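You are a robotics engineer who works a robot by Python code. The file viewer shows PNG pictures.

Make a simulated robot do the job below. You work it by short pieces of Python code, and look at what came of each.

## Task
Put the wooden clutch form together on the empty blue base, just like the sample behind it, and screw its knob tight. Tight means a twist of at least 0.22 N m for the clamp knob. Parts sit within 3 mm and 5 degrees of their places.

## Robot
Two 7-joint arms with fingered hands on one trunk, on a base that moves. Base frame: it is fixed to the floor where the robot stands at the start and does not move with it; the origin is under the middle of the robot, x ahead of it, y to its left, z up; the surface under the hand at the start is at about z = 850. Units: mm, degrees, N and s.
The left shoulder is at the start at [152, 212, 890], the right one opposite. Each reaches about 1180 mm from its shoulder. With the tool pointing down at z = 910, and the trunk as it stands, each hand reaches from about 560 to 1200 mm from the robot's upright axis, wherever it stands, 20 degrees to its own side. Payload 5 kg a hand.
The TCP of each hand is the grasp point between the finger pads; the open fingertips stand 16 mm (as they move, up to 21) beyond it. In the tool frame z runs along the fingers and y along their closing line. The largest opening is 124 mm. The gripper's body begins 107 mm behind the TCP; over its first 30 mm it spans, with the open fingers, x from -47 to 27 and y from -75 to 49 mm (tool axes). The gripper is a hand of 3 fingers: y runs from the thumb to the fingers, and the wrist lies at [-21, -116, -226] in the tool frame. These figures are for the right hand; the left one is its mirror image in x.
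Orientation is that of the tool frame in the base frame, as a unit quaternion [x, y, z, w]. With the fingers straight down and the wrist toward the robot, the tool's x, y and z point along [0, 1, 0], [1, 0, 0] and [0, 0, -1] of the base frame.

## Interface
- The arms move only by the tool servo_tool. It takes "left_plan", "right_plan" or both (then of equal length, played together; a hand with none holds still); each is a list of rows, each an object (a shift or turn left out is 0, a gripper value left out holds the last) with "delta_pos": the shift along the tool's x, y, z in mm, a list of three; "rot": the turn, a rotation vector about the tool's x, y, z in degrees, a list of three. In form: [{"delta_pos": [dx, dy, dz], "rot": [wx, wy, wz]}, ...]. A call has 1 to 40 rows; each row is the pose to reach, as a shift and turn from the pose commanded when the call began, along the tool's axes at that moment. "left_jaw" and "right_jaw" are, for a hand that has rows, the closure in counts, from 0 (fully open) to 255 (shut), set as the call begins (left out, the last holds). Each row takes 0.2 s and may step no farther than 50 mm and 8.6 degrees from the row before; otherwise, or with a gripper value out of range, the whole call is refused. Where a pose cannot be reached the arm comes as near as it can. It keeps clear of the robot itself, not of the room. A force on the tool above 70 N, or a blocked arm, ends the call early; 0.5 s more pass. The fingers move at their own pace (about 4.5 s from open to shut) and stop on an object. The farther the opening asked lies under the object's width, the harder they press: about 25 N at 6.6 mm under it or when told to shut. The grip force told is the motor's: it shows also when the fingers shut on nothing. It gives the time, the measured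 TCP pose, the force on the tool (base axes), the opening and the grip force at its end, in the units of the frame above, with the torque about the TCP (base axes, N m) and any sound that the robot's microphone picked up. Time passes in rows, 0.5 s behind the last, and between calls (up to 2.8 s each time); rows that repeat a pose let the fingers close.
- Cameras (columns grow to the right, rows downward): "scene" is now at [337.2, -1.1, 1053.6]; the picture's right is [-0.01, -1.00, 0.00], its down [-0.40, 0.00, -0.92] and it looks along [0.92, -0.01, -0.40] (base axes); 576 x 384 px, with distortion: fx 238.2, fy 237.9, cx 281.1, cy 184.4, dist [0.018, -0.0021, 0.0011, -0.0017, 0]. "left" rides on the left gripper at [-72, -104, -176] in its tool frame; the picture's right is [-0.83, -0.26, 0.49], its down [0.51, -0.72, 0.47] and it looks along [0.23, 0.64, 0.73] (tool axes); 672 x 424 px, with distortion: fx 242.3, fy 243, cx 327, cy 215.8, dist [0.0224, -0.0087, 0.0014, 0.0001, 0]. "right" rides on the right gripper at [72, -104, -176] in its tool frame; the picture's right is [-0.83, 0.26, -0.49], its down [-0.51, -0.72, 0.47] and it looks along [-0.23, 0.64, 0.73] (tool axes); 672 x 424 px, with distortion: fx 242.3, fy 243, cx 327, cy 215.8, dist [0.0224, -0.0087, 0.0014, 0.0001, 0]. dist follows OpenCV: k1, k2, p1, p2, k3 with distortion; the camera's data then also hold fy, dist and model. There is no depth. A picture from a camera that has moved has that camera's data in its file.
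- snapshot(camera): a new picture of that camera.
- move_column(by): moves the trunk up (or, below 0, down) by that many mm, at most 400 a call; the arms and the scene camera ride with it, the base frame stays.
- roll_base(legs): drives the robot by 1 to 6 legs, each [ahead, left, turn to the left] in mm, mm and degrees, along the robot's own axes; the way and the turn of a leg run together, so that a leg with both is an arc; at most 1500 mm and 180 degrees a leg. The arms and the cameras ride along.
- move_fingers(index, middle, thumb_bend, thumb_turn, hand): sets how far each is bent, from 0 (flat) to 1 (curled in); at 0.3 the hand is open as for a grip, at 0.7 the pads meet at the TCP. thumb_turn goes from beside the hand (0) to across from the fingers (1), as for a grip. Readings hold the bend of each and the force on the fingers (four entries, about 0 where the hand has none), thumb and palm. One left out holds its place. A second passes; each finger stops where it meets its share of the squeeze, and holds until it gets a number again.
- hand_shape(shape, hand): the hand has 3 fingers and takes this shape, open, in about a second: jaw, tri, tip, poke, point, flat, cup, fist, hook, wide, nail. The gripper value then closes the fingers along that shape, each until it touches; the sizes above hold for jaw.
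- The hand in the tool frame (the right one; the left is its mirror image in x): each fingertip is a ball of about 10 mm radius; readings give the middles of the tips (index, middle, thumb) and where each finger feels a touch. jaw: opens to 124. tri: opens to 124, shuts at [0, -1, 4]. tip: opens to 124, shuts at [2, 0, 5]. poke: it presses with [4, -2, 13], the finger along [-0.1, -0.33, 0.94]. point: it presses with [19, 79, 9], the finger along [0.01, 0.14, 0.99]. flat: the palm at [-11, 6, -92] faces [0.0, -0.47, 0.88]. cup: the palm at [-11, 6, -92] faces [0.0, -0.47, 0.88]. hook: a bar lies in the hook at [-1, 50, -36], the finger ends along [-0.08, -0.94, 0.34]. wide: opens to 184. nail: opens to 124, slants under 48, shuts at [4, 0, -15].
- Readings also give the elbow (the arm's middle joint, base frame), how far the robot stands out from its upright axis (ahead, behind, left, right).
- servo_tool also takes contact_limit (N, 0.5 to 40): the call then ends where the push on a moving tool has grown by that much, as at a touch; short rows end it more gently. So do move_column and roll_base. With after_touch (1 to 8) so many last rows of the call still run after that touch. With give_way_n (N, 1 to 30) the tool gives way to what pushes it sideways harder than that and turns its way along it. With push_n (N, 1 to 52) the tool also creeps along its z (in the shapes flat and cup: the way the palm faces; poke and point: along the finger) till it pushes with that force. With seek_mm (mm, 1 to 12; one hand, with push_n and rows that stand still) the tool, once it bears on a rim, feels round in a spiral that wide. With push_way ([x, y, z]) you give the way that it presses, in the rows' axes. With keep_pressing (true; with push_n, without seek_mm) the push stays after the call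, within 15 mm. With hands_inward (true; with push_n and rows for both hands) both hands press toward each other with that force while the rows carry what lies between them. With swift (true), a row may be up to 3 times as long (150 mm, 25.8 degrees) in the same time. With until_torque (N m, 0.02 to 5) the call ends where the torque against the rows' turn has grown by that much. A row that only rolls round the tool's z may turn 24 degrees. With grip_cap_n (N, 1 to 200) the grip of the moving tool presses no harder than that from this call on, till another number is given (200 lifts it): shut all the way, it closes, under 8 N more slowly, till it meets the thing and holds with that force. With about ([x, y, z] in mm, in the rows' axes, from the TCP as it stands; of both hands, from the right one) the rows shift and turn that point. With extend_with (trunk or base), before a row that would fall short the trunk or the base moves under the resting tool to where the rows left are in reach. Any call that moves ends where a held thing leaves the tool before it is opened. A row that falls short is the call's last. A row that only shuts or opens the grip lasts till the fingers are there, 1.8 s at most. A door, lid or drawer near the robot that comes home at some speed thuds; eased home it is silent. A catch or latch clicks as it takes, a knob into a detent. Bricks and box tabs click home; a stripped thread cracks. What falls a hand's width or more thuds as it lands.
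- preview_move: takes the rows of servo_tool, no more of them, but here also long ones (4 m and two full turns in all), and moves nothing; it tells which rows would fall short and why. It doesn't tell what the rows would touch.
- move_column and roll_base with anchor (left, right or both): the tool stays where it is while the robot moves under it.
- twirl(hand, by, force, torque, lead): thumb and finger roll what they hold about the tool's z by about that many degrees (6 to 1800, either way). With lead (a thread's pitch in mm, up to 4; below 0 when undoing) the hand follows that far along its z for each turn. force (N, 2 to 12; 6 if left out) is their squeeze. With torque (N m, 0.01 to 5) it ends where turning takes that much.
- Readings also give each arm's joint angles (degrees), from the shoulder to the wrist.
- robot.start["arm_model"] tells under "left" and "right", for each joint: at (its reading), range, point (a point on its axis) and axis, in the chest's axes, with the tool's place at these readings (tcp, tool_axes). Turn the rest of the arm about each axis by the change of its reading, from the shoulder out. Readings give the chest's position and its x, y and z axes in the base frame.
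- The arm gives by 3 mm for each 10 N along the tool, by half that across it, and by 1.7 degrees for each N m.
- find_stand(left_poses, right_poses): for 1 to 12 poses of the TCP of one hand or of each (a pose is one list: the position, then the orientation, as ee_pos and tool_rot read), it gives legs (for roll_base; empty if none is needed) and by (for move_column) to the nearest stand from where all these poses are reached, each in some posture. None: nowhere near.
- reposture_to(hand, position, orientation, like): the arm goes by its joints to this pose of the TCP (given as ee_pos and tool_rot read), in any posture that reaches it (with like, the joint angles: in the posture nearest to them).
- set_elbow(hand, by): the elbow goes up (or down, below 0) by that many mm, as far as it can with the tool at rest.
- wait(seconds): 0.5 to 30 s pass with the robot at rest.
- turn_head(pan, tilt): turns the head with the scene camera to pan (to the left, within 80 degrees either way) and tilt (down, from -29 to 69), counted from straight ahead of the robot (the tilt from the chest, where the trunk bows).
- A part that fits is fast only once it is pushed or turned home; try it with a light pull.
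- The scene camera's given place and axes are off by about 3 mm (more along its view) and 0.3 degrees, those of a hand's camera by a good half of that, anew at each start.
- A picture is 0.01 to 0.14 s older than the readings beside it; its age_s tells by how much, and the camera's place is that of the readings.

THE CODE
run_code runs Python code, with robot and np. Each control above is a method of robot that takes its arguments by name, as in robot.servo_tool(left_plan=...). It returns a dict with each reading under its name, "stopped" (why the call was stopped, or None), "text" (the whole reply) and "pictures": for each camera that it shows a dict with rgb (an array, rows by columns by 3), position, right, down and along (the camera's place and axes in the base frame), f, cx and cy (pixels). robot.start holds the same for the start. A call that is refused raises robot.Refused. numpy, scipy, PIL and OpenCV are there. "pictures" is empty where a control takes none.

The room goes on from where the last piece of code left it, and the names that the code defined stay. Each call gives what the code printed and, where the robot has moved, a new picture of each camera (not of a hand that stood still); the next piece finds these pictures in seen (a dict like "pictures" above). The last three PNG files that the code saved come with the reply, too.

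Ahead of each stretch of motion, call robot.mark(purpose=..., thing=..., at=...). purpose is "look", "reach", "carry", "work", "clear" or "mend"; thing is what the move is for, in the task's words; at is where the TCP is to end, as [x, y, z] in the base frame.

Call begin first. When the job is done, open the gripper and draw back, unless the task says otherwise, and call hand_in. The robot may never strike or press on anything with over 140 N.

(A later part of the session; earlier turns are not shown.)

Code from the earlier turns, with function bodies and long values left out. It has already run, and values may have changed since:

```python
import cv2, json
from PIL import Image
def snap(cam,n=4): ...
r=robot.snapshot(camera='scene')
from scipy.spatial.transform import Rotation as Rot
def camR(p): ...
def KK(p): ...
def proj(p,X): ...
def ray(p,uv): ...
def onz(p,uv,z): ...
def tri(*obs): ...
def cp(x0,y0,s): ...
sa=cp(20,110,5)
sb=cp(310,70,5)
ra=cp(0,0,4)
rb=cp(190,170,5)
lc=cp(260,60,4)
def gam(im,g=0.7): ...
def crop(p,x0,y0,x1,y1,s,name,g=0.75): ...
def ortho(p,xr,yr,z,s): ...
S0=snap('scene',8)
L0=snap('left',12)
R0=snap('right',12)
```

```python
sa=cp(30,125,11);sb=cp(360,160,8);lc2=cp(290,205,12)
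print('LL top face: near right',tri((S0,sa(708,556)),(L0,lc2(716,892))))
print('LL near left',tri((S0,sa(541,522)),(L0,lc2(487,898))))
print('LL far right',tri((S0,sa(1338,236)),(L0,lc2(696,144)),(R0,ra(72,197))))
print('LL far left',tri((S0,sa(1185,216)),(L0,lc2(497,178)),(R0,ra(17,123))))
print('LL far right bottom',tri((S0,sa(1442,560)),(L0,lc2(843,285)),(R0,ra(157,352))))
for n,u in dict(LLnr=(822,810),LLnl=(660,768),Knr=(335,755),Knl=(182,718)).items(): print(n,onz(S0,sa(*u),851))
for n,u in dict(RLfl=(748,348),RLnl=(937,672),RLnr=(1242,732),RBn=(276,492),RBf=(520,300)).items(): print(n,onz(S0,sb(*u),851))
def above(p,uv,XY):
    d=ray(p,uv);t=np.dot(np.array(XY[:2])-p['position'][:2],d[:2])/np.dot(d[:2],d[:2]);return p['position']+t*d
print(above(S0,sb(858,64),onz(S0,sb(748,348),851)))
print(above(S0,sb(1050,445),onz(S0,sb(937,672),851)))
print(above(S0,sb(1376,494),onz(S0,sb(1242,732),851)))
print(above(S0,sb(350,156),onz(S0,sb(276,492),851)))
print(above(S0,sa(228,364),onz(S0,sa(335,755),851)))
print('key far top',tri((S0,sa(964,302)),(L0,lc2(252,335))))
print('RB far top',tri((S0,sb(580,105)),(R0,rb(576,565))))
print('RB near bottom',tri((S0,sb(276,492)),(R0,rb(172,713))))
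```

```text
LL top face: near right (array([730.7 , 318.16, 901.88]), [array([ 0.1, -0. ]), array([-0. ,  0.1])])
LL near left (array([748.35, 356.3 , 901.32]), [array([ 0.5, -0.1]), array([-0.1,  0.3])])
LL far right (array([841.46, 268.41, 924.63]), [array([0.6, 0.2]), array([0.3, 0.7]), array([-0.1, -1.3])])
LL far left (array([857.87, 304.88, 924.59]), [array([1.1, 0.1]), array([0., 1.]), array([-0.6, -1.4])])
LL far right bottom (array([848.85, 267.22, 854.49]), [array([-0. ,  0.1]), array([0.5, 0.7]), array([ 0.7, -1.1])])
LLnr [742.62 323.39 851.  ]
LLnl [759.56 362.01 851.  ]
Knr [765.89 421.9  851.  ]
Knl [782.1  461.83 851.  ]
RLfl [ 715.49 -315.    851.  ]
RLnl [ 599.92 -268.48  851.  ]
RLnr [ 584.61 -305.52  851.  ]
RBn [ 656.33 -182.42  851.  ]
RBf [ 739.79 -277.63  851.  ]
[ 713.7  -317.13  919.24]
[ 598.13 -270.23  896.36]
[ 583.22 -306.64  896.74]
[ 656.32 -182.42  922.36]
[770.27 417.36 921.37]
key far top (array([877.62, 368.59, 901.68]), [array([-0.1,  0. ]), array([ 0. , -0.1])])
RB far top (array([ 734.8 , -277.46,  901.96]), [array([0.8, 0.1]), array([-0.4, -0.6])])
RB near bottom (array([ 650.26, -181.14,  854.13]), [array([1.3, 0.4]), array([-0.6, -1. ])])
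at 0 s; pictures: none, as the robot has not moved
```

```python
AM=robot.start['arm_model']
def rv(a,deg): return Rot.from_rotvec(np.array(a,float)/np.linalg.norm(a)*np.radians(deg)).as_matrix()
def rodr(a,th):
    K=np.array([[0,-a[2],a[1]],[a[2],0,-a[0]],[-a[1],a[0],0]]);return np.eye(3)+np.sin(th)*K+(1-np.cos(th))*K@K
AMn={h:dict(at=np.array(AM[h]['at']),pt=np.array(AM[h]['point']),ax=np.array(AM[h]['axis'])/np.linalg.norm(AM[h]['axis'],axis=1)[:,None],rg=np.array(AM[h]['range']),tcp=np.array(AM[h]['tcp']),R=Rot.from_matrix(np.array(AM[h]['tool_axes']).T).as_matrix()) for h in AM}
def fk(h,q,chest):
    m=AMn[h];R=chest[1].copy();t=np.array(chest[0],float);pts=[];axs=[]
    for i in range(7):
        pts.append(R@m['pt'][i]+t);axs.append(R@m['ax'][i])
        Ri=rodr(m['ax'][i],np.radians(q[i]-m['at'][i]))
        t=t+R@(m['pt'][i]-Ri@m['pt'][i]);R=R@Ri
    return R@m['tcp']+t,R@m['R'],np.array(pts),np.array(axs)
def ik(h,p,R,chest,q0,it=60,center=0.0):
    q=np.array(q0,float);rg=AMn[h]['rg'];mid=rg.mean(1);hw=(rg[:,1]-rg[:,0])/2
    for k in range(it):
        pp,RR,pts,axs=fk(h,q,chest)
        e=np.r_[(p-pp)/300,Rot.from_matrix(R@RR.T).as_rotvec()]
        J=np.vstack([np.cross(axs,pp-pts).T/300,axs.T])
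        Ji=J.T@np.linalg.inv(J@J.T+1e-3*np.eye(6))
        dq=Ji@e
        if center and k<it-8: dq+=(np.eye(7)-Ji@J)@(-center*((q-mid)/hw)**5)
        dq*=min(1,0.4/ (np.abs(dq).max()+1e-9))
        q=np.clip(q+np.degrees(dq),rg[:,0],rg[:,1])
    pp,RR,pts,axs=fk(h,q,chest)
    err=np.linalg.norm(p-pp)+np.degrees(Rot.from_matrix(R@RR.T).magnitude())
    return q,err,np.min(np.minimum(q-rg[:,0],rg[:,1]-q)),pts
def chest_of(r): return (np.array(r['chest position']),Rot.from_matrix(np.array(r['chest axes']).T).as_matrix())
ch0=chest_of(robot.start)
for h in AM:
    p,R,pts,axs=fk(h,AMn[h]['at'],ch0);print(p,pts,(pts-p)@R,sep='\n')
def hd(a): return np.array([np.cos(np.radians(a)),np.sin(np.radians(a)),0])
Z=np.array([0,0,1.])
def Ryz(y,z):
    z=np.array(z,float)/np.linalg.norm(z);y=np.array(y,float);y=y-z*(y@z);y/=np.linalg.norm(y);return np.array([np.cross(y,z),y,z]).T
def Rhp(head,pitch,side): # tool z heading / pitch down; side=+1: fingers to the left of the heading
    return Ryz(hd(head+90*side),hd(head)*np.cos(np.radians(pitch))-Z*np.sin(np.radians(pitch)))
def pose7(p,R): return list(map(float,p))+list(map(float,Rot.from_matrix(R).as_quat()))
C={'RB pick':('right',[712,-222,885],Rhp(130,60,-1)),'RB place L':('right',[779,198,945],Rhp(0,25,1)),
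'LB pick':('left',[830,530,885],Rhp(-24,15,1)),'LB place R':('left',[777,30,965],Rhp(0,110,1)),
'LL pick':('left',[762,327,885],Rhp(-24,15,1)),'LL place L':('left',[778,156,1070],Rhp(180,110,1)),'LL place R':('left',[778,72,1070],Rhp(0,110,1)),
'RL pick r':('right',[612,-297,885],Rhp(-22,15,-1)),'RL place R r':('right',[778,72,1070],Rhp(0,110,-1)),'RL place L r':('right',[778,156,1070],Rhp(180,110,-1)),
'K pick':('left',[865,397,882],Rhp(156,60,1)),'K pick2':('left',[865,397,882],Rhp(156,60,-1)),'K place':('left',[778,114,1100],Rhp(0,25,-1))}
for n,(h,p,R) in C.items():
    r=robot.find_stand(**{h+'_poses':[pose7(p,R)]});print(n,r['text'] if r else r)
```

```text
[ 635.96  258.1  1138.41]
[[ 152.06  127.7   890.88]
 [ 152.06  211.5   890.88]
 [ 228.31  326.5   930.56]
 [ 418.88  576.5  1051.24]
 [ 466.28  496.4  1163.5 ]
 [ 520.18  279.4  1363.93]
 [ 553.21  279.4  1320.01]]
[[-130.21 -483.95  247.54]
 [ -46.41 -483.92  247.54]
 [  68.56 -407.63  207.85]
 [ 318.48 -216.96   87.16]
 [ 238.36 -169.59  -25.09]
 [  21.34 -115.77 -225.51]
 [  21.33  -82.74 -181.6 ]]
[ 657.13 -222.4  1118.27]
[[ 152.06 -128.2   890.88]
 [ 152.06 -211.9   890.88]
 [ 238.03 -320.7   927.89]
 [ 451.35 -555.2  1041.7 ]
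 [ 496.66 -469.   1150.24]
 [ 541.14 -243.8  1343.72]
 [ 574.31 -243.8  1299.8 ]]
[[  94.24 -505.26  226.95]
 [  10.54 -505.26  226.96]
 [ -98.27 -419.26  190.04]
 [-332.79 -205.84   76.45]
 [-246.61 -160.44  -32.06]
 [ -21.44 -115.8  -225.54]
 [ -21.43  -82.67 -181.6 ]]
RB pick legs: []
by: 0.0
RB place L legs: []
by: 0.0
LB pick legs: []
by: 0.0
LB place R legs: [[75.0, 0.0, 0.0]]
by: 100.0
LL pick legs: []
by: 0.0
LL place L legs: []
by: 0.0
LL place R legs: [[75.0, 0.0, 0.0]]
by: 200.0
RL pick r legs: []
by: 100.0
RL place R r legs: [[150.0, 0.0, 0.0]]
by: 200.0
RL place L r legs: []
by: 0.0
K pick legs: [[225.0, 0.0, 0.0]]
by: 0.0
K pick2 legs: [[75.0, 0.0, 0.0]]
by: 0.0
K place legs: []
by: 0.0
at 0 s; pictures: scene
```

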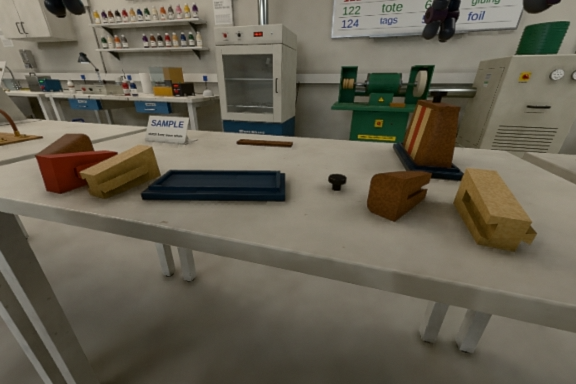

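```python
import time
rng=np.random.default_rng(0)
def best_ik(h,p,R,chest,n=8,allsol=False):
    rg=AMn[h]['rg'];out=[]
    for i in range(n):
        q0=AMn[h]['at'].copy() if i==0 else rg[:,0]+(rg[:,1]-rg[:,0])*rng.uniform(.15,.85,7)
        if i: q0[:4]=[rng.uniform(40,140),rng.uniform(20,70),rng.uniform(-80,0),80]
        q,err,mg,pts=ik(h,np.array(p,float),R,chest,q0,40,0.15)
        if err<1.5: out.append((mg,q,pts[3],pts[5]))
    out.sort(key=lambda a:-a[0])
    if allsol: return out
    out=[o for o in out if o[2][2]>950 or o[2][0]<450]
    return out[0] if out else None
t=time.time()
print(list(C))
for x,y,z,pit in [(138,0,1100,20),(250,0,1100,20),(250,100,1100,20),(150,50,1250,0),(250,50,1250,0),(250,50,1370,0)]:
    ch=(np.array([x,y,z]),rv([0,1,0],pit))
    row=[]
    for n,(h,p,R) in C.items():
        b=best_ik(h,p,R,ch,5);row.append(int(b[0]) if b else None)
    print(x,y,z,row,round(time.time()-t))
```

```text
['RB pick', 'RB place L', 'LB pick', 'LB place R', 'LL pick', 'LL place L', 'LL place R', 'RL pick r', 'RL place R r', 'RL place L r', 'K pick', 'K pick2', 'K place']
138 0 1100 [33, 23, 27, 3, 7, 36, 0, 0, None, 44, None, 8, 12] 0
250 0 1100 [17, 10, 15, 9, None, 20, 1, None, 0, 28, 3, 3, None] 1
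250 100 1100 [24, None, 7, 8, None, 19, 1, None, 2, 22, 10, 5, None] 1
150 50 1250 [38, 22, 33, 10, 16, 28, 7, 10, 6, 34, 5, 10, 8] 2
250 50 1250 [24, 11, 22, 13, 7, 13, 14, 3, 11, 19, 13, 12, None] 2
250 50 1370 [32, 21, 30, 9, 16, 14, 13, 18, 14, 20, 15, 16, None] 3
at 0 s; pictures: none, as the robot has not moved
```

```python
robot.mark(purpose='look',thing='parts of the clutch form',at=[657,-222,1417])
r=robot.move_column(by=300)
print(r['text'])
```

```text
time: 4.3
left_ee_pos: [637.2, 258.2, 1436.2]
left_tool_rot: [0.707, 0.707, -0.001, -0.001]
left_wrist_force: [-0.3, 0.0, -0.4]
left_wrist_torque: [-0.01, 0.02, 0.01]
left_grip_width: 123.5
left_gripper_force: 0.0
left_shape: jaw
left_bend: [0.3, 0.3, 0.3, 0.97]
left_finger forces: [0.0, 0.1, 0.0, 0.1, 0.1, 0.0]
left_fingertips: [[-8.5, 70.7, 4.5], [16.9, 71.4, 5.1], [-0.5, -72.0, 1.9]]
left_joint angles: [140.5, 48.2, -53.5, 100.5, 82.8, -115.3, 47.1]
left_elbow: [390.5, 551.9, 1338.0]
right_ee_pos: [658.4, -223.5, 1416.7]
right_tool_rot: [0.707, 0.707, -0.001, 0.001]
right_wrist_force: [-0.2, -0.4, 1.2]
right_wrist_torque: [-0.01, 0.03, -0.02]
right_grip_width: 123.9
right_gripper_force: 0.1
right_shape: jaw
right_bend: [0.3, 0.3, 0.3, 0.97]
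right_finger forces: [0.1, 0.0, 0.0, 0.0, 0.1, 0.0]
right_fingertips: [[9.7, 71.2, 4.5], [-16.2, 72.1, 6.0], [-0.2, -72.7, 1.9]]
right_joint angles: [138.4, 45.0, -54.1, 100.8, -99.7, 114.1, -130.4]
right_elbow: [415.6, -529.1, 1328.4]
trunk travel left (down, up): [-392.0, 171.0]
robot x, y, heading: [-1.4, 1.2, 0.3]
stands out: [753.0, 273.0, 645.0, 625.0]
chest position: [63.6, 0.2, 1206.9]
chest axes: [[0.8637, 0.0, -0.504], [0.0, 1.0, 0.0], [0.504, -0.0001, 0.8637]]
head pan, tilt: [-0.7, 23.5]
at 4 s; pictures: scene, right, left
```

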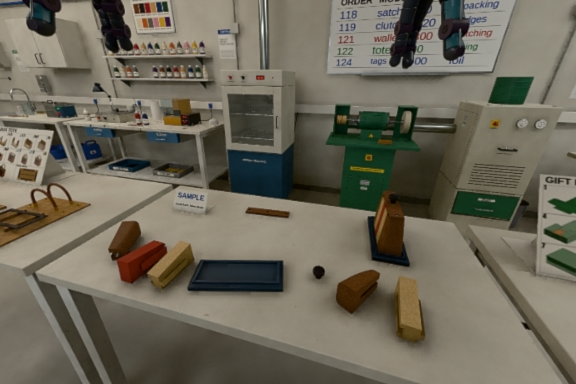

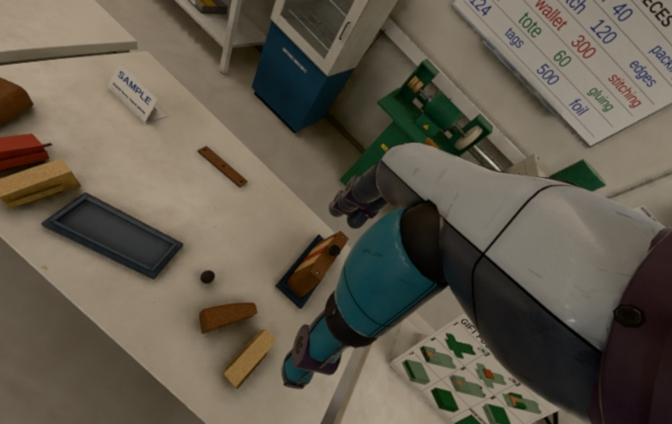

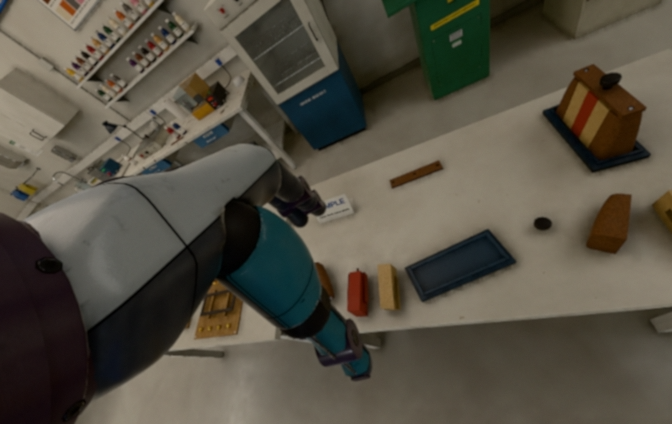

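```python
last=r
S1=snap('scene',8);L1=snap('left',12);R1=snap('right',12)
print(S1['position'],S1['along'])
crop(S1,95,210,215,295,11,'a.png',0.65)
crop(L1,530,55,672,260,6,'b.png',0.65)
crop(R1,0,70,120,215,8,'c.png',0.6)
```

```text
[ 242.5   -1.2 1382.4] [ 0.92 -0.01 -0.4 ]
at 4 s; pictures: a.png, b.png, c.png
```

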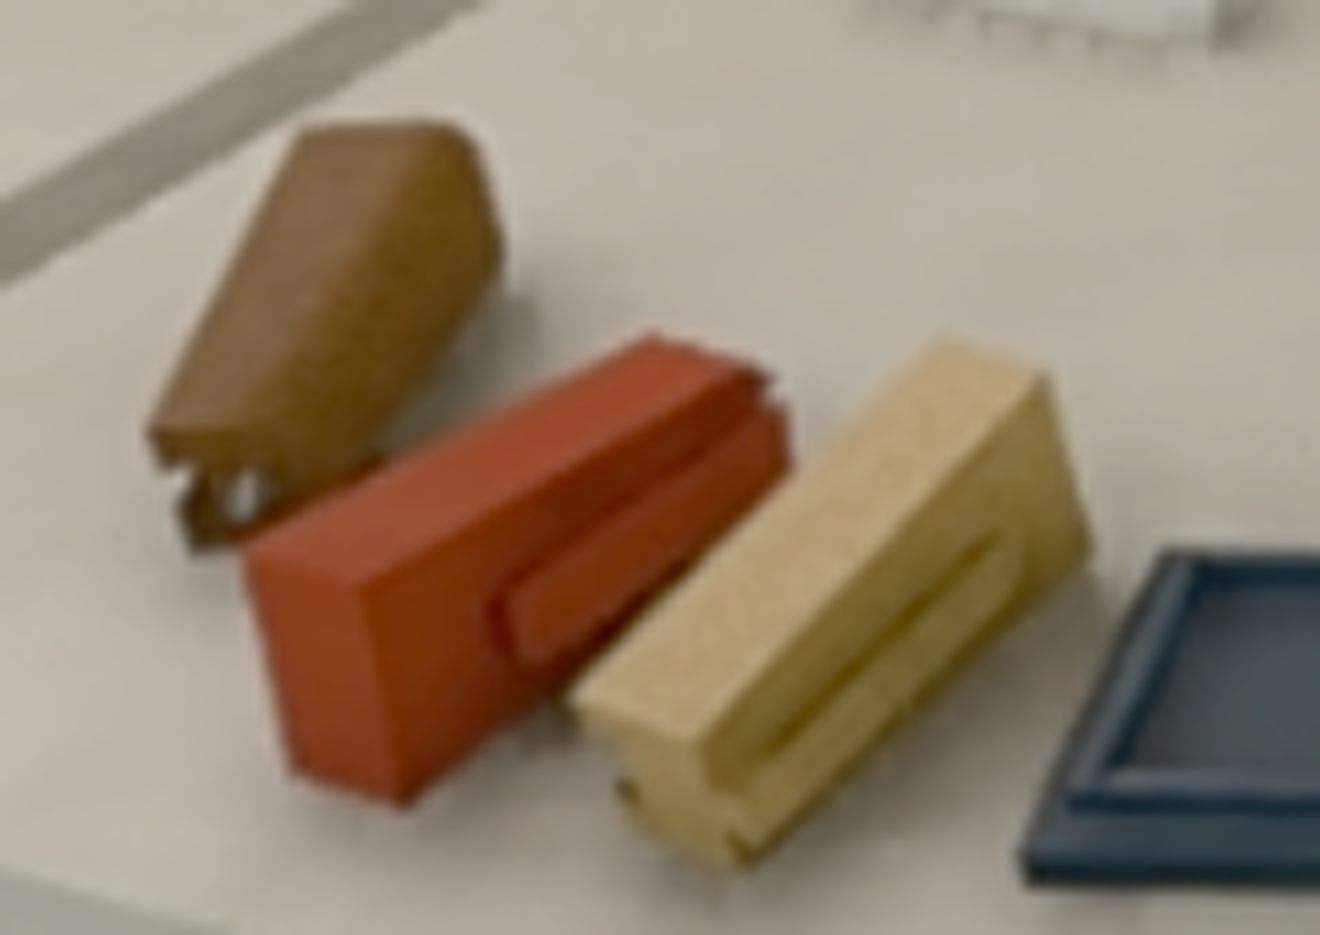

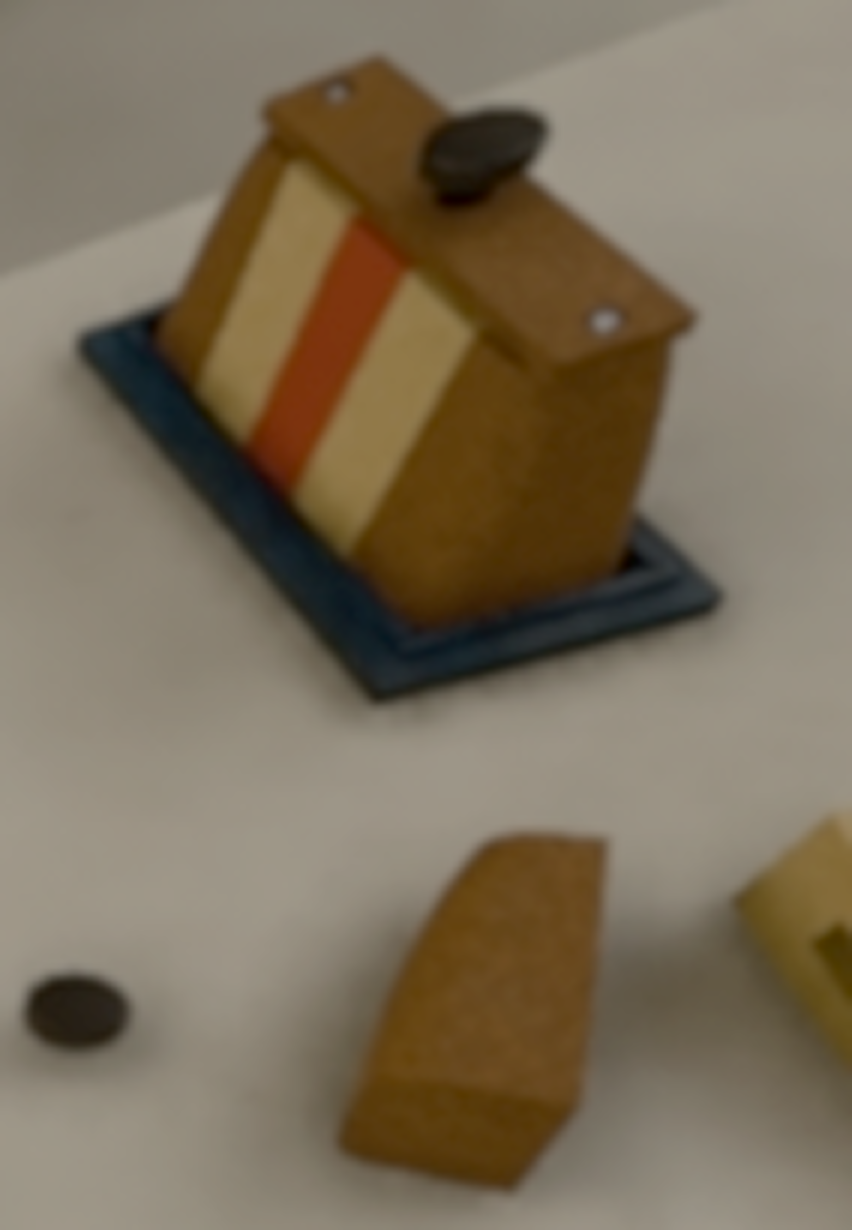

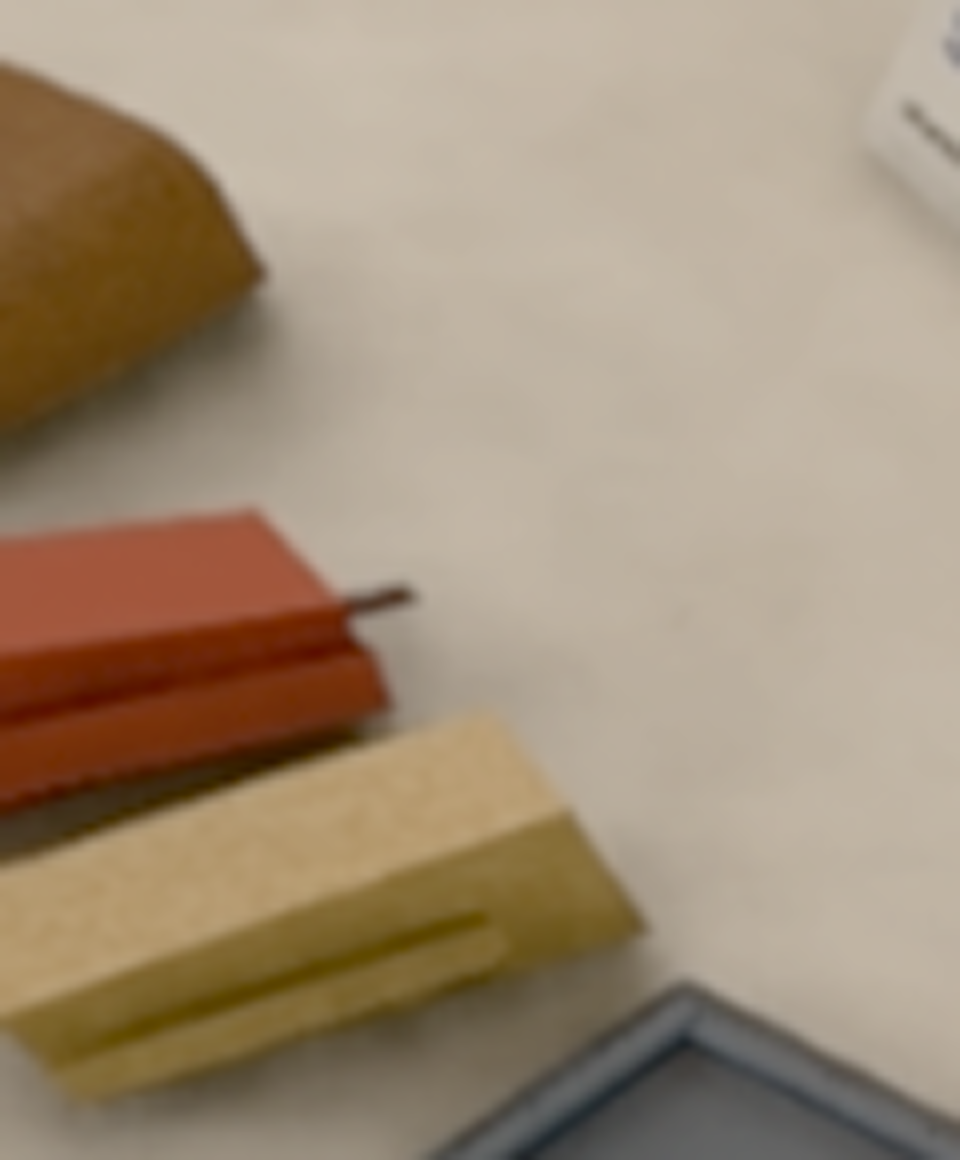

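```python
src=r'''
from scipy.spatial import ConvexHull
from scipy.ndimage import map_coordinates, gaussian_filter
def Th(V,h):
    s=h/V['H']; return 0.5*(V['T0']+(V['T1']-V['T0'])*s)+V['Tb']*4*s*(1-s)
def slab(V,w0,w1,h0,h1,n=4):
    f=lambda w,h:(w(h) if callable(w) else w)
    return np.array([[f(w,h),s*Th(V,h),h] for h in np.linspace(h0,h1,n) for w in (w0,w1) for s in (-1,1)])
def groove(V):
    P=[slab(V,0,V['gd'],0,V['hg'],2)]
    for s in (-1,1):
        P.append(np.array([[w,s*Th(V,h),h] for h in np.linspace(V['hg'],V['H'],3) for w in (0,V['gd'])]+[[w,s*t,h] for h in (V['hg'],V['H']) for w,t in ((0,V['gn']),(V['gd'],V['gw']))]))
    return P
def tongue(V,w0,sg):
    return np.array([[w0+sg*w,s*(t-c),h] for h,c in ((V['ht'],V['tc']),(V['ht']+V['tl'],0),(V['H'],0)) for w,t in ((0,V['tn']),(V['td'],V['tw'])) for s in (-1,1)])
def cyl(x,y,r,z0,z1,n=16):
    a=np.arange(n)*2*np.pi/n
    return np.array([[x+r*np.cos(b),y+r*np.sin(b),z] for z in (z0,z1) for b in a])
def box(x0,x1,y0,y1,z0,z1): return np.array([[x,y,z] for x in (x0,x1) for y in (y0,y1) for z in (z0,z1)],float)
def Wend(V,h):
    s=h/V['H'];return V['W0']+(V['W1']-V['W0'])*s+V['Wb']*4*s*(1-s)+V['Wc']*10*s*(1-s)*(2*s-1)
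def m_light(V): return [slab(V,V['gd'],V['Wl'],0,V['H'])]+groove(V)+[tongue(V,V['Wl'],1)]
def m_key(V):
    return [slab(V,-V['Wk']/2,V['Wk']/2,0,V['H']),tongue(V,V['Wk']/2,1),tongue(V,-V['Wk']/2,-1),cyl(0,0,3,V['H'],V['H']+V['hs'],8)]
def m_end(V):
    pts=[]
    for h in np.linspace(0,V['H'],7):
        T=Th(V,h);W=Wend(V,h);r=V['rc']+(V['rc1']-V['rc'])*h/V['H']
        for s in (-1,1):
            pts.append([V['gd'],s*T,h])
            for a in np.linspace(0,np.pi/2,5): pts.append([W-r+r*np.sin(a),s*(T-r+r*np.cos(a)),h])
    return [np.array(pts)]+groove(V)+[cyl(V['wp'],0,3,V['H'],V['H']+V['hp'],8)]
def m_base(V):
    a,b,rw,z0,z1=V['pw'],V['pt'],V['rw'],V['bh'],V['bh']+V['rh']
    return [box(-V['bw'],V['bw'],-V['bt'],V['bt'],0,z0),box(-a,a,b,b+rw,z0,z1),box(-a,a,-b-rw,-b,z0,z1),box(a,a+rw,-b-rw,b+rw,z0,z1),box(-a-rw,-a,-b-rw,b+rw,z0,z1)]
def m_bar(V): return [box(-V['aw'],V['aw'],-V['at'],V['at'],0,V['ah'])]
def m_knob(V): return [cyl(0,0,V['kr'],V['kh0'],V['kh'],20),cyl(0,0,V['ks'],0,V['kh0'],16)]
MOD=dict(light=m_light,key=m_key,end=m_end,base=m_base,bar=m_bar,knob=m_knob)
THIN={('key',3),('end',4)}
def vec(V,n,k=6): return np.array([V[n+'.%d'%i] for i in range(k)])
def setv(V,n,x):
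    for i,a in enumerate(x): V[n+'.%d'%i]=float(a)
def RV(x): return Rot.from_rotvec(np.radians(x)).as_matrix()
def Rz(a): return RV([0,0,a])
# poses: name -> (kind, function(V,view)->(p,R))
OBJ={}
def lying(n):
    def f(V,v=None):
        x,y,a,tilt=vec(V,n,4); b=np.arctan((V['T0']-V['T1'])/2/V['H'])+np.radians(tilt)
        h=hd(a)*np.cos(b)-Z*np.sin(b);t=Z*np.cos(b)+hd(a)*np.sin(b);R=np.array([np.cross(t,h),t,h]).T
        hs=np.linspace(0,V['H'],7);low=np.min(-Th(V,hs)*t[2]+hs*h[2])
        return np.array([x,y,V['zt']-low]),R
    return f
def flat(n): return lambda V,v=None:(np.array([V[n+'.0'],V[n+'.1'],V['zt']]),Rz(V[n+'.2']))
def rel(parent,fn):
    def f(V,v=None):
        p,R=OBJ[parent][1](V,v);q,Q=fn(V);return p+R@q,R@Q
    return f
def slot(V,n):
    z=V['bh'];a=V['Wk']/2+V['gap'];b=a+V['Wl']+V['gap']
    q,y=dict(K=([0,0,z],0),Lp=([a,0,z],0),Lm=([-a,0,z],180),Ep=([b,0,z],0),Em=([-b,0,z],180),bar=([0,0,z+V['H']],0),knob=([0,0,z+V['H']+V['ah']],0))[n]
    return np.array(q,float),Rz(y)
VIEW={}
def cam(V,vn):
    v=VIEW[vn];p=v['pic'];R0=v['R0'];c=vec(V,'c_'+v['cam']);e=vec(V,'v_'+vn)
    R=R0@RV(c[3:]+e[3:]);q=dict(p);q['position']=p['position']+R0@(c[:3]+e[:3]);q['right'],q['down'],q['along']=R.T
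    return q
def addview(vn,camn,pic,objs,mask=None,**k):
    g=(pic['rgb'].astype(np.float32)/255)**GAMMA
    VIEW[vn]=dict(name=vn,cam=camn,pic=pic,R0=camR(pic).T,objs=list(objs),mask=mask,im=g,**k);setv(V,'v_'+vn,np.zeros(6))
def world_parts(V,vn,objs=None):
    out=[];cache={}
    for o in (objs or VIEW[vn]['objs']):
        k,f=OBJ[o]
        if k not in cache: cache[k]=MOD[k](V)
        p,R=f(V,VIEW[vn])
        for i,P in enumerate(cache[k]): out.append((o,i,P@R.T+p))
    return out
def rays(p,uv):
    n=cv2.undistortPointsIter(np.array(uv,float).reshape(-1,1,2),KK(p),np.array(p['dist'],float),None,None,(3,50,1e-9)).reshape(-1,2)
    d=np.c_[n,np.ones(len(n))]@camR(p);return d/np.linalg.norm(d,axis=1)[:,None]
def cast(o,D,hulls):
    T=np.full(len(D),1e5);N=np.zeros((len(D),3));I=np.full(len(D),-1)
    for k,E in enumerate(hulls):
        den=D@E[:,:3].T;num=-(E[:,:3]@o+E[:,3])+0.01
        with np.errstate(all='ignore'): t=num/den
        te=np.where(den<0,t,-1e9);tx=np.where(den>0,t,1e9).min(1);j=te.argmax(1);te=te.max(1)
        m=(te<tx)&(te<T)&(te>0);T[m]=te[m];N[m]=E[j[m],:3];I[m]=k
    return T,N,I
def samples(V,vn,step=2.0):
    c=cam(V,vn);o=c['position'];WP=world_parts(V,vn);H=[ConvexHull(P,qhull_options='QJ') for _,_,P in WP]
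    E=[np.unique(np.round(ConvexHull(P).equations,7),axis=0) for _,_,P in WP]
    allP=np.vstack([P for _,_,P in WP]);off=np.cumsum([0]+[len(P) for _,_,P in WP]);U=proj(c,allP);S=[]
    cc=(allP-o)@camR(c).T;okv=(cc[:,2]>20)&(np.hypot(cc[:,0],cc[:,1])<1.95*cc[:,2])
    for k,(ob,i,P) in enumerate(WP):
        h=H[k];fr=h.equations[:,:3]@o+h.equations[:,3]>0
        for f in np.where(fr)[0]:
            for m in range(3):
                g=h.neighbors[f,m]
                if fr[g] and (g<f or h.equations[f,:3]@h.equations[g,:3]>0.8): continue
                a,b=np.delete(h.simplices[f],m)+off[k]
                if not(okv[a] and okv[b]): continue
                L=np.linalg.norm(U[a]-U[b]);n=int(L/step+0.6)
                for s in (np.arange(n)+.5)/max(n,1): S.append((k,a,b,s))
    if not S: return None
    S=np.array(S);k,a,b=S[:,:3].T.astype(int);s=S[:,3]
    X=allP[a]+(allP[b]-allP[a])*s[:,None];uv=proj(c,X);tg=proj(c,X+(allP[b]-allP[a])*1e-3)-uv;tg/=np.linalg.norm(tg,axis=1)[:,None];nr=np.c_[-tg[:,1],tg[:,0]]
    d=np.linalg.norm(X-o,axis=1)
    T1,N1,I1=cast(o,rays(c,uv+0.15*nr),E);T2,N2,I2=cast(o,rays(c,uv-0.15*nr),E)
    names=np.array([w[0] for w in WP]+['-'])
    vis=(np.minimum(T1,T2)>d-3)&((I1==k)|(I2==k))
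    diff=names[I1]!=names[I2];cre=(N1*N2).sum(1)<0.8;jump=np.abs(T1-T2)>6
    hh,ww=c['rgb'].shape[:2];ins=(uv[:,0]>3)&(uv[:,1]>3)&(uv[:,0]<ww-4)&(uv[:,1]<hh-4)
    keep=vis&(diff|cre|jump)&ins
    # isolation: no other model edge within ISO px
    iso=np.ones(len(uv),bool)
    for sg,N_,I_ in ((1,N1,I1),(-1,N2,I2)):
        for dd in (ISO/2,ISO):
            T3,N3,I3=cast(o,rays(c,uv+sg*dd*nr),E)
            iso&=(names[I3]==names[I_])&(((N3*N_).sum(1)>0.7)|(I3<0)|diff)
    thin=np.array([(OBJ[w[0]][0],w[1]) in THIN for w in WP])[k]
    mk=VIEW[vn]['mask']
    if mk is not None: keep&=mk[np.clip(uv[:,1].round().astype(int),0,hh-1),np.clip(uv[:,0].round().astype(int),0,ww-1)]==0
    return {n:x[keep] for n,x in dict(a=a,b=b,s=s,uv=uv,nr=nr,tg=tg,ob=names[k],sil=diff,iso=iso&~thin).items()}
def search(vn,S,rg):
    im=VIEW[vn]['im'];ts=np.arange(-rg-1,rg+1.01,0.25)
    prof=0
    for o in (-0.8,0,0.8):
        Q=S['uv'][:,None]+S['nr'][:,None]*ts[None,:,None]+o*S['tg'][:,None]
        prof=prof+cv2.remap(im,Q[...,0].astype(np.float32),Q[...,1].astype(np.float32),cv2.INTER_CUBIC)/3
    g=np.linalg.norm(prof[:,6:]-prof[:,:-6],axis=2)/1.5;t=ts[3:-3]
    g=gaussian_filter(g,(0,1))
    pk=np.zeros_like(g,bool);pk[:,1:-1]=(g[:,1:-1]>=g[:,2:])&(g[:,1:-1]>g[:,:-2])
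    sc=np.where(pk,g*np.exp(-0.5*(t/(0.8*rg))**2),0);j=np.clip(sc.argmax(1),1,len(t)-2);i=np.arange(len(j))
    de=0.5*(g[i,j-1]-g[i,j+1])/(g[i,j-1]-2*g[i,j]+g[i,j+1]-1e-12)
    S['d']=t[j]+0.25*np.clip(de,-1,1);S['g']=g[i,j];S['ok']=(sc.max(1)>0)&(g[i,j]>GMIN)&S['iso']
    S['tgt']=S['uv']+S['nr']*S['d'][:,None];S['w']=np.clip(S['g']/0.05,0.3,1)
    return S
def fit(views,free,rgs=(3,2,1.5),use=None,pts=(),show=True,vs=(0.4,0.06)):
    """free: name -> sigma or (mean,sigma)"""
    fr={}
    for n,s in free.items():
        if n in V: fr[n]=s if isinstance(s,tuple) else (V[n],s)
        else:
            for i,x in enumerate(s):
                if x: fr[n+'.%d'%i]=x if isinstance(x,tuple) else (V[n+'.%d'%i],x)
    if vs:
        for vn in views:
            for i in range(6): fr.setdefault('v_%s.%d'%(vn,i),(0,vs[i//3]))
    ns=list(fr);mu=np.array([fr[n][0] for n in ns]);sg=np.array([fr[n][1] for n in ns])
    for rg in rgs:
        SS={}
        for vn in views:
            S=samples(V,vn)
            if S is None or not len(S['a']): continue
            S=search(vn,S,rg);m=S['ok']&(np.isin(S['ob'],use) if use else True)
            if m.sum(): SS[vn]={k:x[m] for k,x in S.items()}
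        def res(vn,W):
            S=SS[vn];P=np.vstack([w[2] for w in world_parts(W,vn)]);X=P[S['a']]+(P[S['b']]-P[S['a']])*S['s'][:,None]
            c=cam(W,vn);r=((proj(c,X)-S['tgt'])*S['nr']).sum(1)*S['w']/0.6
            ex=[]
            for v2,ob,q,uv,sd in pts:
                if v2==vn:
                    p,R=OBJ[ob][1](W,VIEW[vn]);ex+=list((proj(c,p+R@np.array(q(W) if callable(q) else q,float))-uv)/sd)
            return np.r_[r,ex]
        x=np.array([V[n] for n in ns]);Js=[];rs=[];rob=[]
        for vn in SS:
            r0=res(vn,V);J=np.zeros((len(r0),len(ns)))
            for i,n in enumerate(ns):
                if n.startswith('v_') and not n.startswith('v_%s.'%vn): continue
                if n.startswith('c_') and not n.startswith('c_'+VIEW[vn]['cam']): continue
                b=n.split('.')[0]
                if b in OBJ and OBJ[b][0]!='base' and b not in VIEW[vn]['objs']: continue
                W=dict(V);W[n]+=0.01;J[:,i]=(res(vn,W)-r0)/0.01
            Js.append(J);rs.append(r0);rob.append(np.arange(len(r0))<len(SS[vn]['a']))
        J=np.vstack(Js);r0=np.concatenate(rs);rob=np.concatenate(rob);dx=np.zeros(len(ns))
        for it in range(10):
            r=r0+J@dx;w=np.where(rob,1/(1+(r/(0.45*rg))**2),1)
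            A=J.T@(J*w[:,None])+np.diag(1/sg**2);dx=np.linalg.solve(A,-J.T@(w*r0)-(x-mu)/sg**2)
        for n,a in zip(ns,x+dx): V[n]=float(a)
    sd=np.sqrt(np.diag(np.linalg.inv(A)))
    if show:
        print('n',len(r),'med px',round(np.median(np.abs(r))*0.6,3))
        g={}
        for n,s in zip(ns,sd):
            if show==2 or not n.startswith('v_'): g.setdefault(n.split('.')[0],[]).append('%.2f(%.2f)'%(V[n],s))
        print('; '.join(k+' '+' '.join(v) for k,v in g.items()))
def overlay(vn,name,objs=None,box_=None,s=None,g=0.65,dots=True,pad=12):
    S=samples(V,vn,1.0);m=np.isin(S['ob'],objs) if objs else np.ones(len(S['ob']),bool)
    im=VIEW[vn]['pic']['rgb'];hh,ww=im.shape[:2]
    if box_ is None:
        u=S['uv'][m];box_=(max(0,int(u[:,0].min()-pad)),max(0,int(u[:,1].min()-pad)),min(ww,int(u[:,0].max()+pad)),min(hh,int(u[:,1].max()+pad)))
    x0,y0,x1,y1=box_;s=s or max(1,int(min(1500/(x1-x0),1000/(y1-y0))))
    b=cv2.resize(gam(im[y0:y1,x0:x1],g),None,fx=s,fy=s,interpolation=cv2.INTER_CUBIC)
    if dots:
        for u in S['uv']: cv2.circle(b,(int(((u[0]-x0+.5)*s-.5)*16),int(((u[1]-y0+.5)*s-.5)*16)),14,(0,255,0),-1,cv2.LINE_AA,4)
    if name: Image.fromarray(b).save(name);print(name,vn,box_,s)
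    return b
'''
open('fitlib.py','w').write(src);exec(src)
GAMMA=1.0;ISO=2.0;GMIN=0.012
V=dict(H=125,T0=70,T1=47,Tb=0.3,gd=11,hg=32,gn=9.5,gw=13.5,ht=33,tc=3,tl=8,tn=8,tw=12,td=10,Wl=41,Wk=41,hs=26,W0=50,W1=28,Wb=4,Wc=0,rc=14,rc1=12,wp=20,hp=8,pw=113,pt=36.5,rw=8,bh=13,rh=6,bw=128,bt=53,aw=95,at=22,ah=8,kr=17,kh0=16,kh=26,ks=8,zt=853,gap=0.3)
for c in ('scene','left','right'): setv(V,'c_'+c,np.zeros(6))
s1=cp(95,210,11);sa=cp(30,125,11)
a=tri((S1,s1(302,128)),(S0,sa(395,97)))[0];b=onz(S1,s1(147,430),901);print(a,b,np.degrees(np.arctan2(*(b-a)[[1,0]])))
l1=cp(530,55,6)
cs=[onz(L1,l1(*u),866) for u in ((80,338),(375,692),(724,595))];print(cs)
def lying2(n,sgn):
    f=lying(n)
    def g(V,v=None):
        p,R=f(V);return p,R@Rz(0 if sgn>0 else 180)
    return g
for n,k,x in (('LL','light',[862,305,156,0]),('RL','light',[712,-316,158,0]),('K','key',[772,437,-24,0]),('RB','end',[653,-183,-49,0]),('LB','end',[a[0]+3,a[1],np.degrees(np.arctan2(*(b-a)[[1,0]])),0])):
    setv(V,n,x);OBJ[n]=(k,lying(n))
sc=(cs[0]+cs[2])/2
for n,k,x in (('B','base',[777,114,88.5]),('SB','base',[sc[0],sc[1],np.degrees(np.arctan2(*(cs[0]-cs[1])[[1,0]]))]),('bar','bar',[1142,45.5,78]),('knob','knob',[773,-117,0])):
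    setv(V,n,x);OBJ[n]=(k,flat(n))
KIND=dict(K='key',Lp='light',Lm='light',Ep='end',Em='end',bar='bar',knob='knob')
for n,k in KIND.items(): OBJ['s'+n]=(k,rel('SB',lambda V,n=n:slot(V,n)))
SAMP=['SB']+['s'+n for n in KIND]
ALL=['LL','RL','K','RB','LB','B','bar','knob']+SAMP
def polymask(*polys,shape=(424,672)):
    m=np.zeros(shape,np.uint8)
    for p in polys: cv2.fillPoly(m,[np.array(p,np.int32)],1)
    return cv2.dilate(m,np.ones((7,7),np.uint8))
hp=[(328,205),(350,175),(375,165),(390,145),(420,141),(500,170),(590,188),(672,222),(672,424),(560,424),(480,345),(445,292),(375,342),(345,350),(335,376),(312,375),(303,389),(281,386),(283,358),(300,325),(322,312),(345,255),(372,222),(350,229),(345,217),(330,217)]
MR=polymask(hp);ML=polymask([(654-x,y) for x,y in hp])
for n,c,p,m in (('S0','scene',S0,None),('S1','scene',S1,None),('L0','left',L0,ML),('L1','left',L1,ML),('R0','right',R0,MR),('R1','right',R1,MR)): addview(n,c,p,ALL,m)
overlay('S0','a.png');overlay('L1','b.png');overlay('R1','c.png');
```

```text
[973.58 550.36 925.02] [854.74 528.03 901.  ] -169.35580269857044
[array([1085.2 , -366.46,  866.  ]), array([ 843.55, -295.43,  866.  ]), array([ 813.57, -400.19,  866.  ])]
a.png S0 (23, 81, 554, 262) 2
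b.png L1 (304, 52, 672, 327) 3
c.png R1 (0, 63, 359, 399) 2
at 4 s; pictures: a.png, b.png, c.png
```

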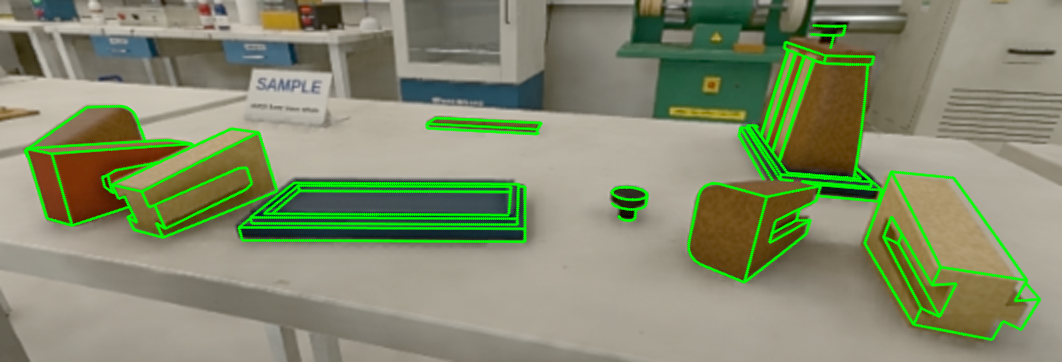

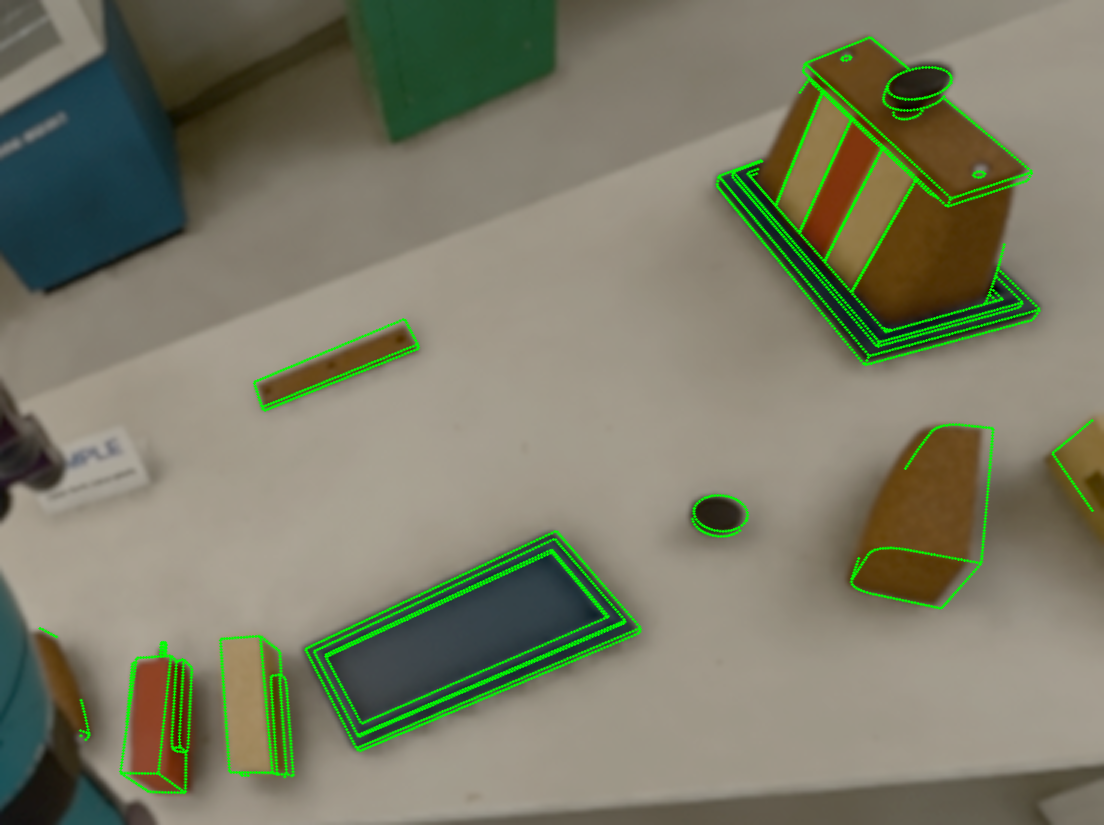

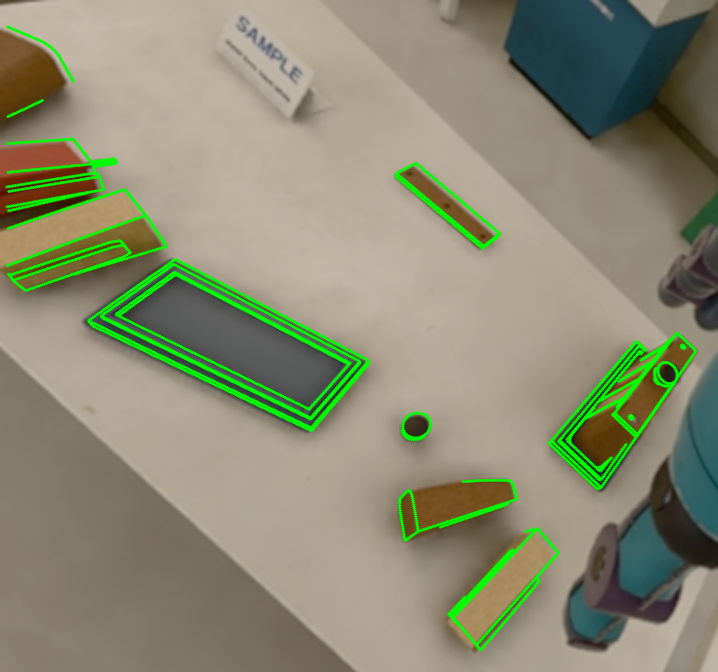

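```python
src=src.replace("vis=(np.minimum(T1,T2)>d-3)&((I1==k)|(I2==k))","vis=((I1==k)|(T1>d-3))&((I2==k)|(T2>d-3))&((I1==k)|(I2==k))").replace("OBJ={}\n","").replace("VIEW={}\n","")
exec(src)
CAMP={'c_scene':[(0,2),(0,2),(0,4),(0,.25),(0,.25),(0,.25)],'c_left':[(0,1.2),(0,1.2),(0,2.2),(0,.15),(0,.15),(0,.15)],'c_right':[(0,1.2),(0,1.2),(0,2.2),(0,.15),(0,.15),(0,.15)]}
POS={n:[10,10,5,(0,0.5)] for n in ('LL','RL','K','RB','LB')};POS.update({n:[10,10,5] for n in ('B','SB','bar')});POS['knob']=[10,10]
t=time.time()
vs=list(VIEW)
fit(vs,{**CAMP,**POS,'zt':5},rgs=(4,3,2))
SH={n:3 for n in 'H T0 T1 Tb gd hg gn gw ht tn tw td Wl Wk W0 W1 Wb Wc rc rc1 pw pt rw bh rh bw bt aw at ah kr kh0 kh ks'.split()}
fit(vs,{**CAMP,**POS,'zt':5,**SH},rgs=(2,2,1.5,1.5))
print(time.time()-t)
overlay('S0','a.png',['RB','RL']);overlay('S0','b.png',['LB','K','LL']);overlay('R0','c.png',['B']);
```

```text
n 7677 med px 0.297
c_scene 0.03(0.96) -4.36(0.96) 0.43(1.27) -0.51(0.05) 0.18(0.09) -0.07(0.06); c_left 1.96(0.86) 1.12(0.87) -2.33(1.31) 0.04(0.07) 0.09(0.07) -0.01(0.08); c_right -1.13(0.85) -1.66(0.88) 3.55(1.31) -0.07(0.07) 0.03(0.07) 0.04(0.08); LL 860.49(1.20) 302.27(1.00) 156.65(0.19) -0.55(0.14); RL 709.55(1.22) -311.75(0.91) 157.83(0.13) -0.34(0.11); K 764.31(1.30) 426.20(0.98) -20.04(0.26) 0.01(0.17); RB 652.86(1.15) -183.10(0.86) -48.30(0.14) -0.18(0.13); LB 969.20(1.46) 544.99(1.19) -167.87(0.37) -0.82(0.30); B 775.79(1.11) 113.55(0.91) 88.10(0.10); SB 948.14(1.30) -387.25(1.10) -16.51(0.10); bar 1132.90(1.23) 44.81(1.30) 76.95(0.23); knob 771.90(1.13) -117.75(0.92); zt 854.94(1.11)
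n 8375 med px 0.159
c_scene 0.42(0.96) -0.46(1.00) -1.84(1.29) -0.33(0.05) 0.18(0.09) -0.12(0.06); c_left 0.29(0.87) 1.07(0.87) -2.71(1.31) -0.07(0.07) 0.18(0.07) 0.01(0.08); c_right 0.32(0.87) -1.03(0.87) 2.90(1.30) -0.12(0.07) -0.02(0.07) 0.02(0.08); LL 861.26(1.26) 303.49(1.06) 156.51(0.19) -0.35(0.16); RL 709.16(1.24) -314.10(0.99) 158.05(0.13) -0.30(0.14); K 763.56(1.34) 427.69(1.08) -19.91(0.26) -0.08(0.18); RB 652.51(1.16) -183.98(0.90) -48.98(0.16) -0.32(0.14); LB 970.91(1.55) 547.79(1.34) -168.25(0.36) -0.58(0.27); B 776.01(1.15) 114.20(0.92) 88.23(0.10); SB 949.39(1.38) -389.58(1.19) -15.97(0.11); bar 1134.98(1.41) 43.82(1.29) 77.04(0.18); knob 772.05(1.17) -118.72(0.94); zt 852.20(1.25); H 125.66(0.20); T0 69.81(0.21); T1 47.44(0.20); Tb 0.11(0.11); gd 10.89(0.25); hg 31.08(0.71); gn 9.72(0.19); gw 13.23(0.46); ht 30.84(0.32); tn 4.85(0.31); tw 9.29(0.14); td 9.54(0.13); Wl 40.15(0.11); Wk 39.26(0.21); W0 49.81(0.25); W1 31.15(0.50); Wb 4.66(0.29); Wc 0.69(0.22); rc 15.44(0.57); rc1 16.62(0.78); pw 113.05(0.17); pt 37.46(0.08); rw 6.26(0.09); bh 13.50(0.12); rh 9.04(0.11); bw 129.17(0.17); bt 54.12(0.09); aw 93.43(0.24); at 19.32(0.13); ah 9.36(0.18); kr 16.73(0.12); kh0 16.44(0.38); kh 26.17(0.29); ks 8.31(0.23)
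14.597938537597656
a.png S0 (354, 154, 548, 262) 7
b.png S0 (22, 120, 172, 210) 10
c.png R0 (0, 81, 204, 239) 6
at 4 s; pictures: a.png, b.png, c.png
```

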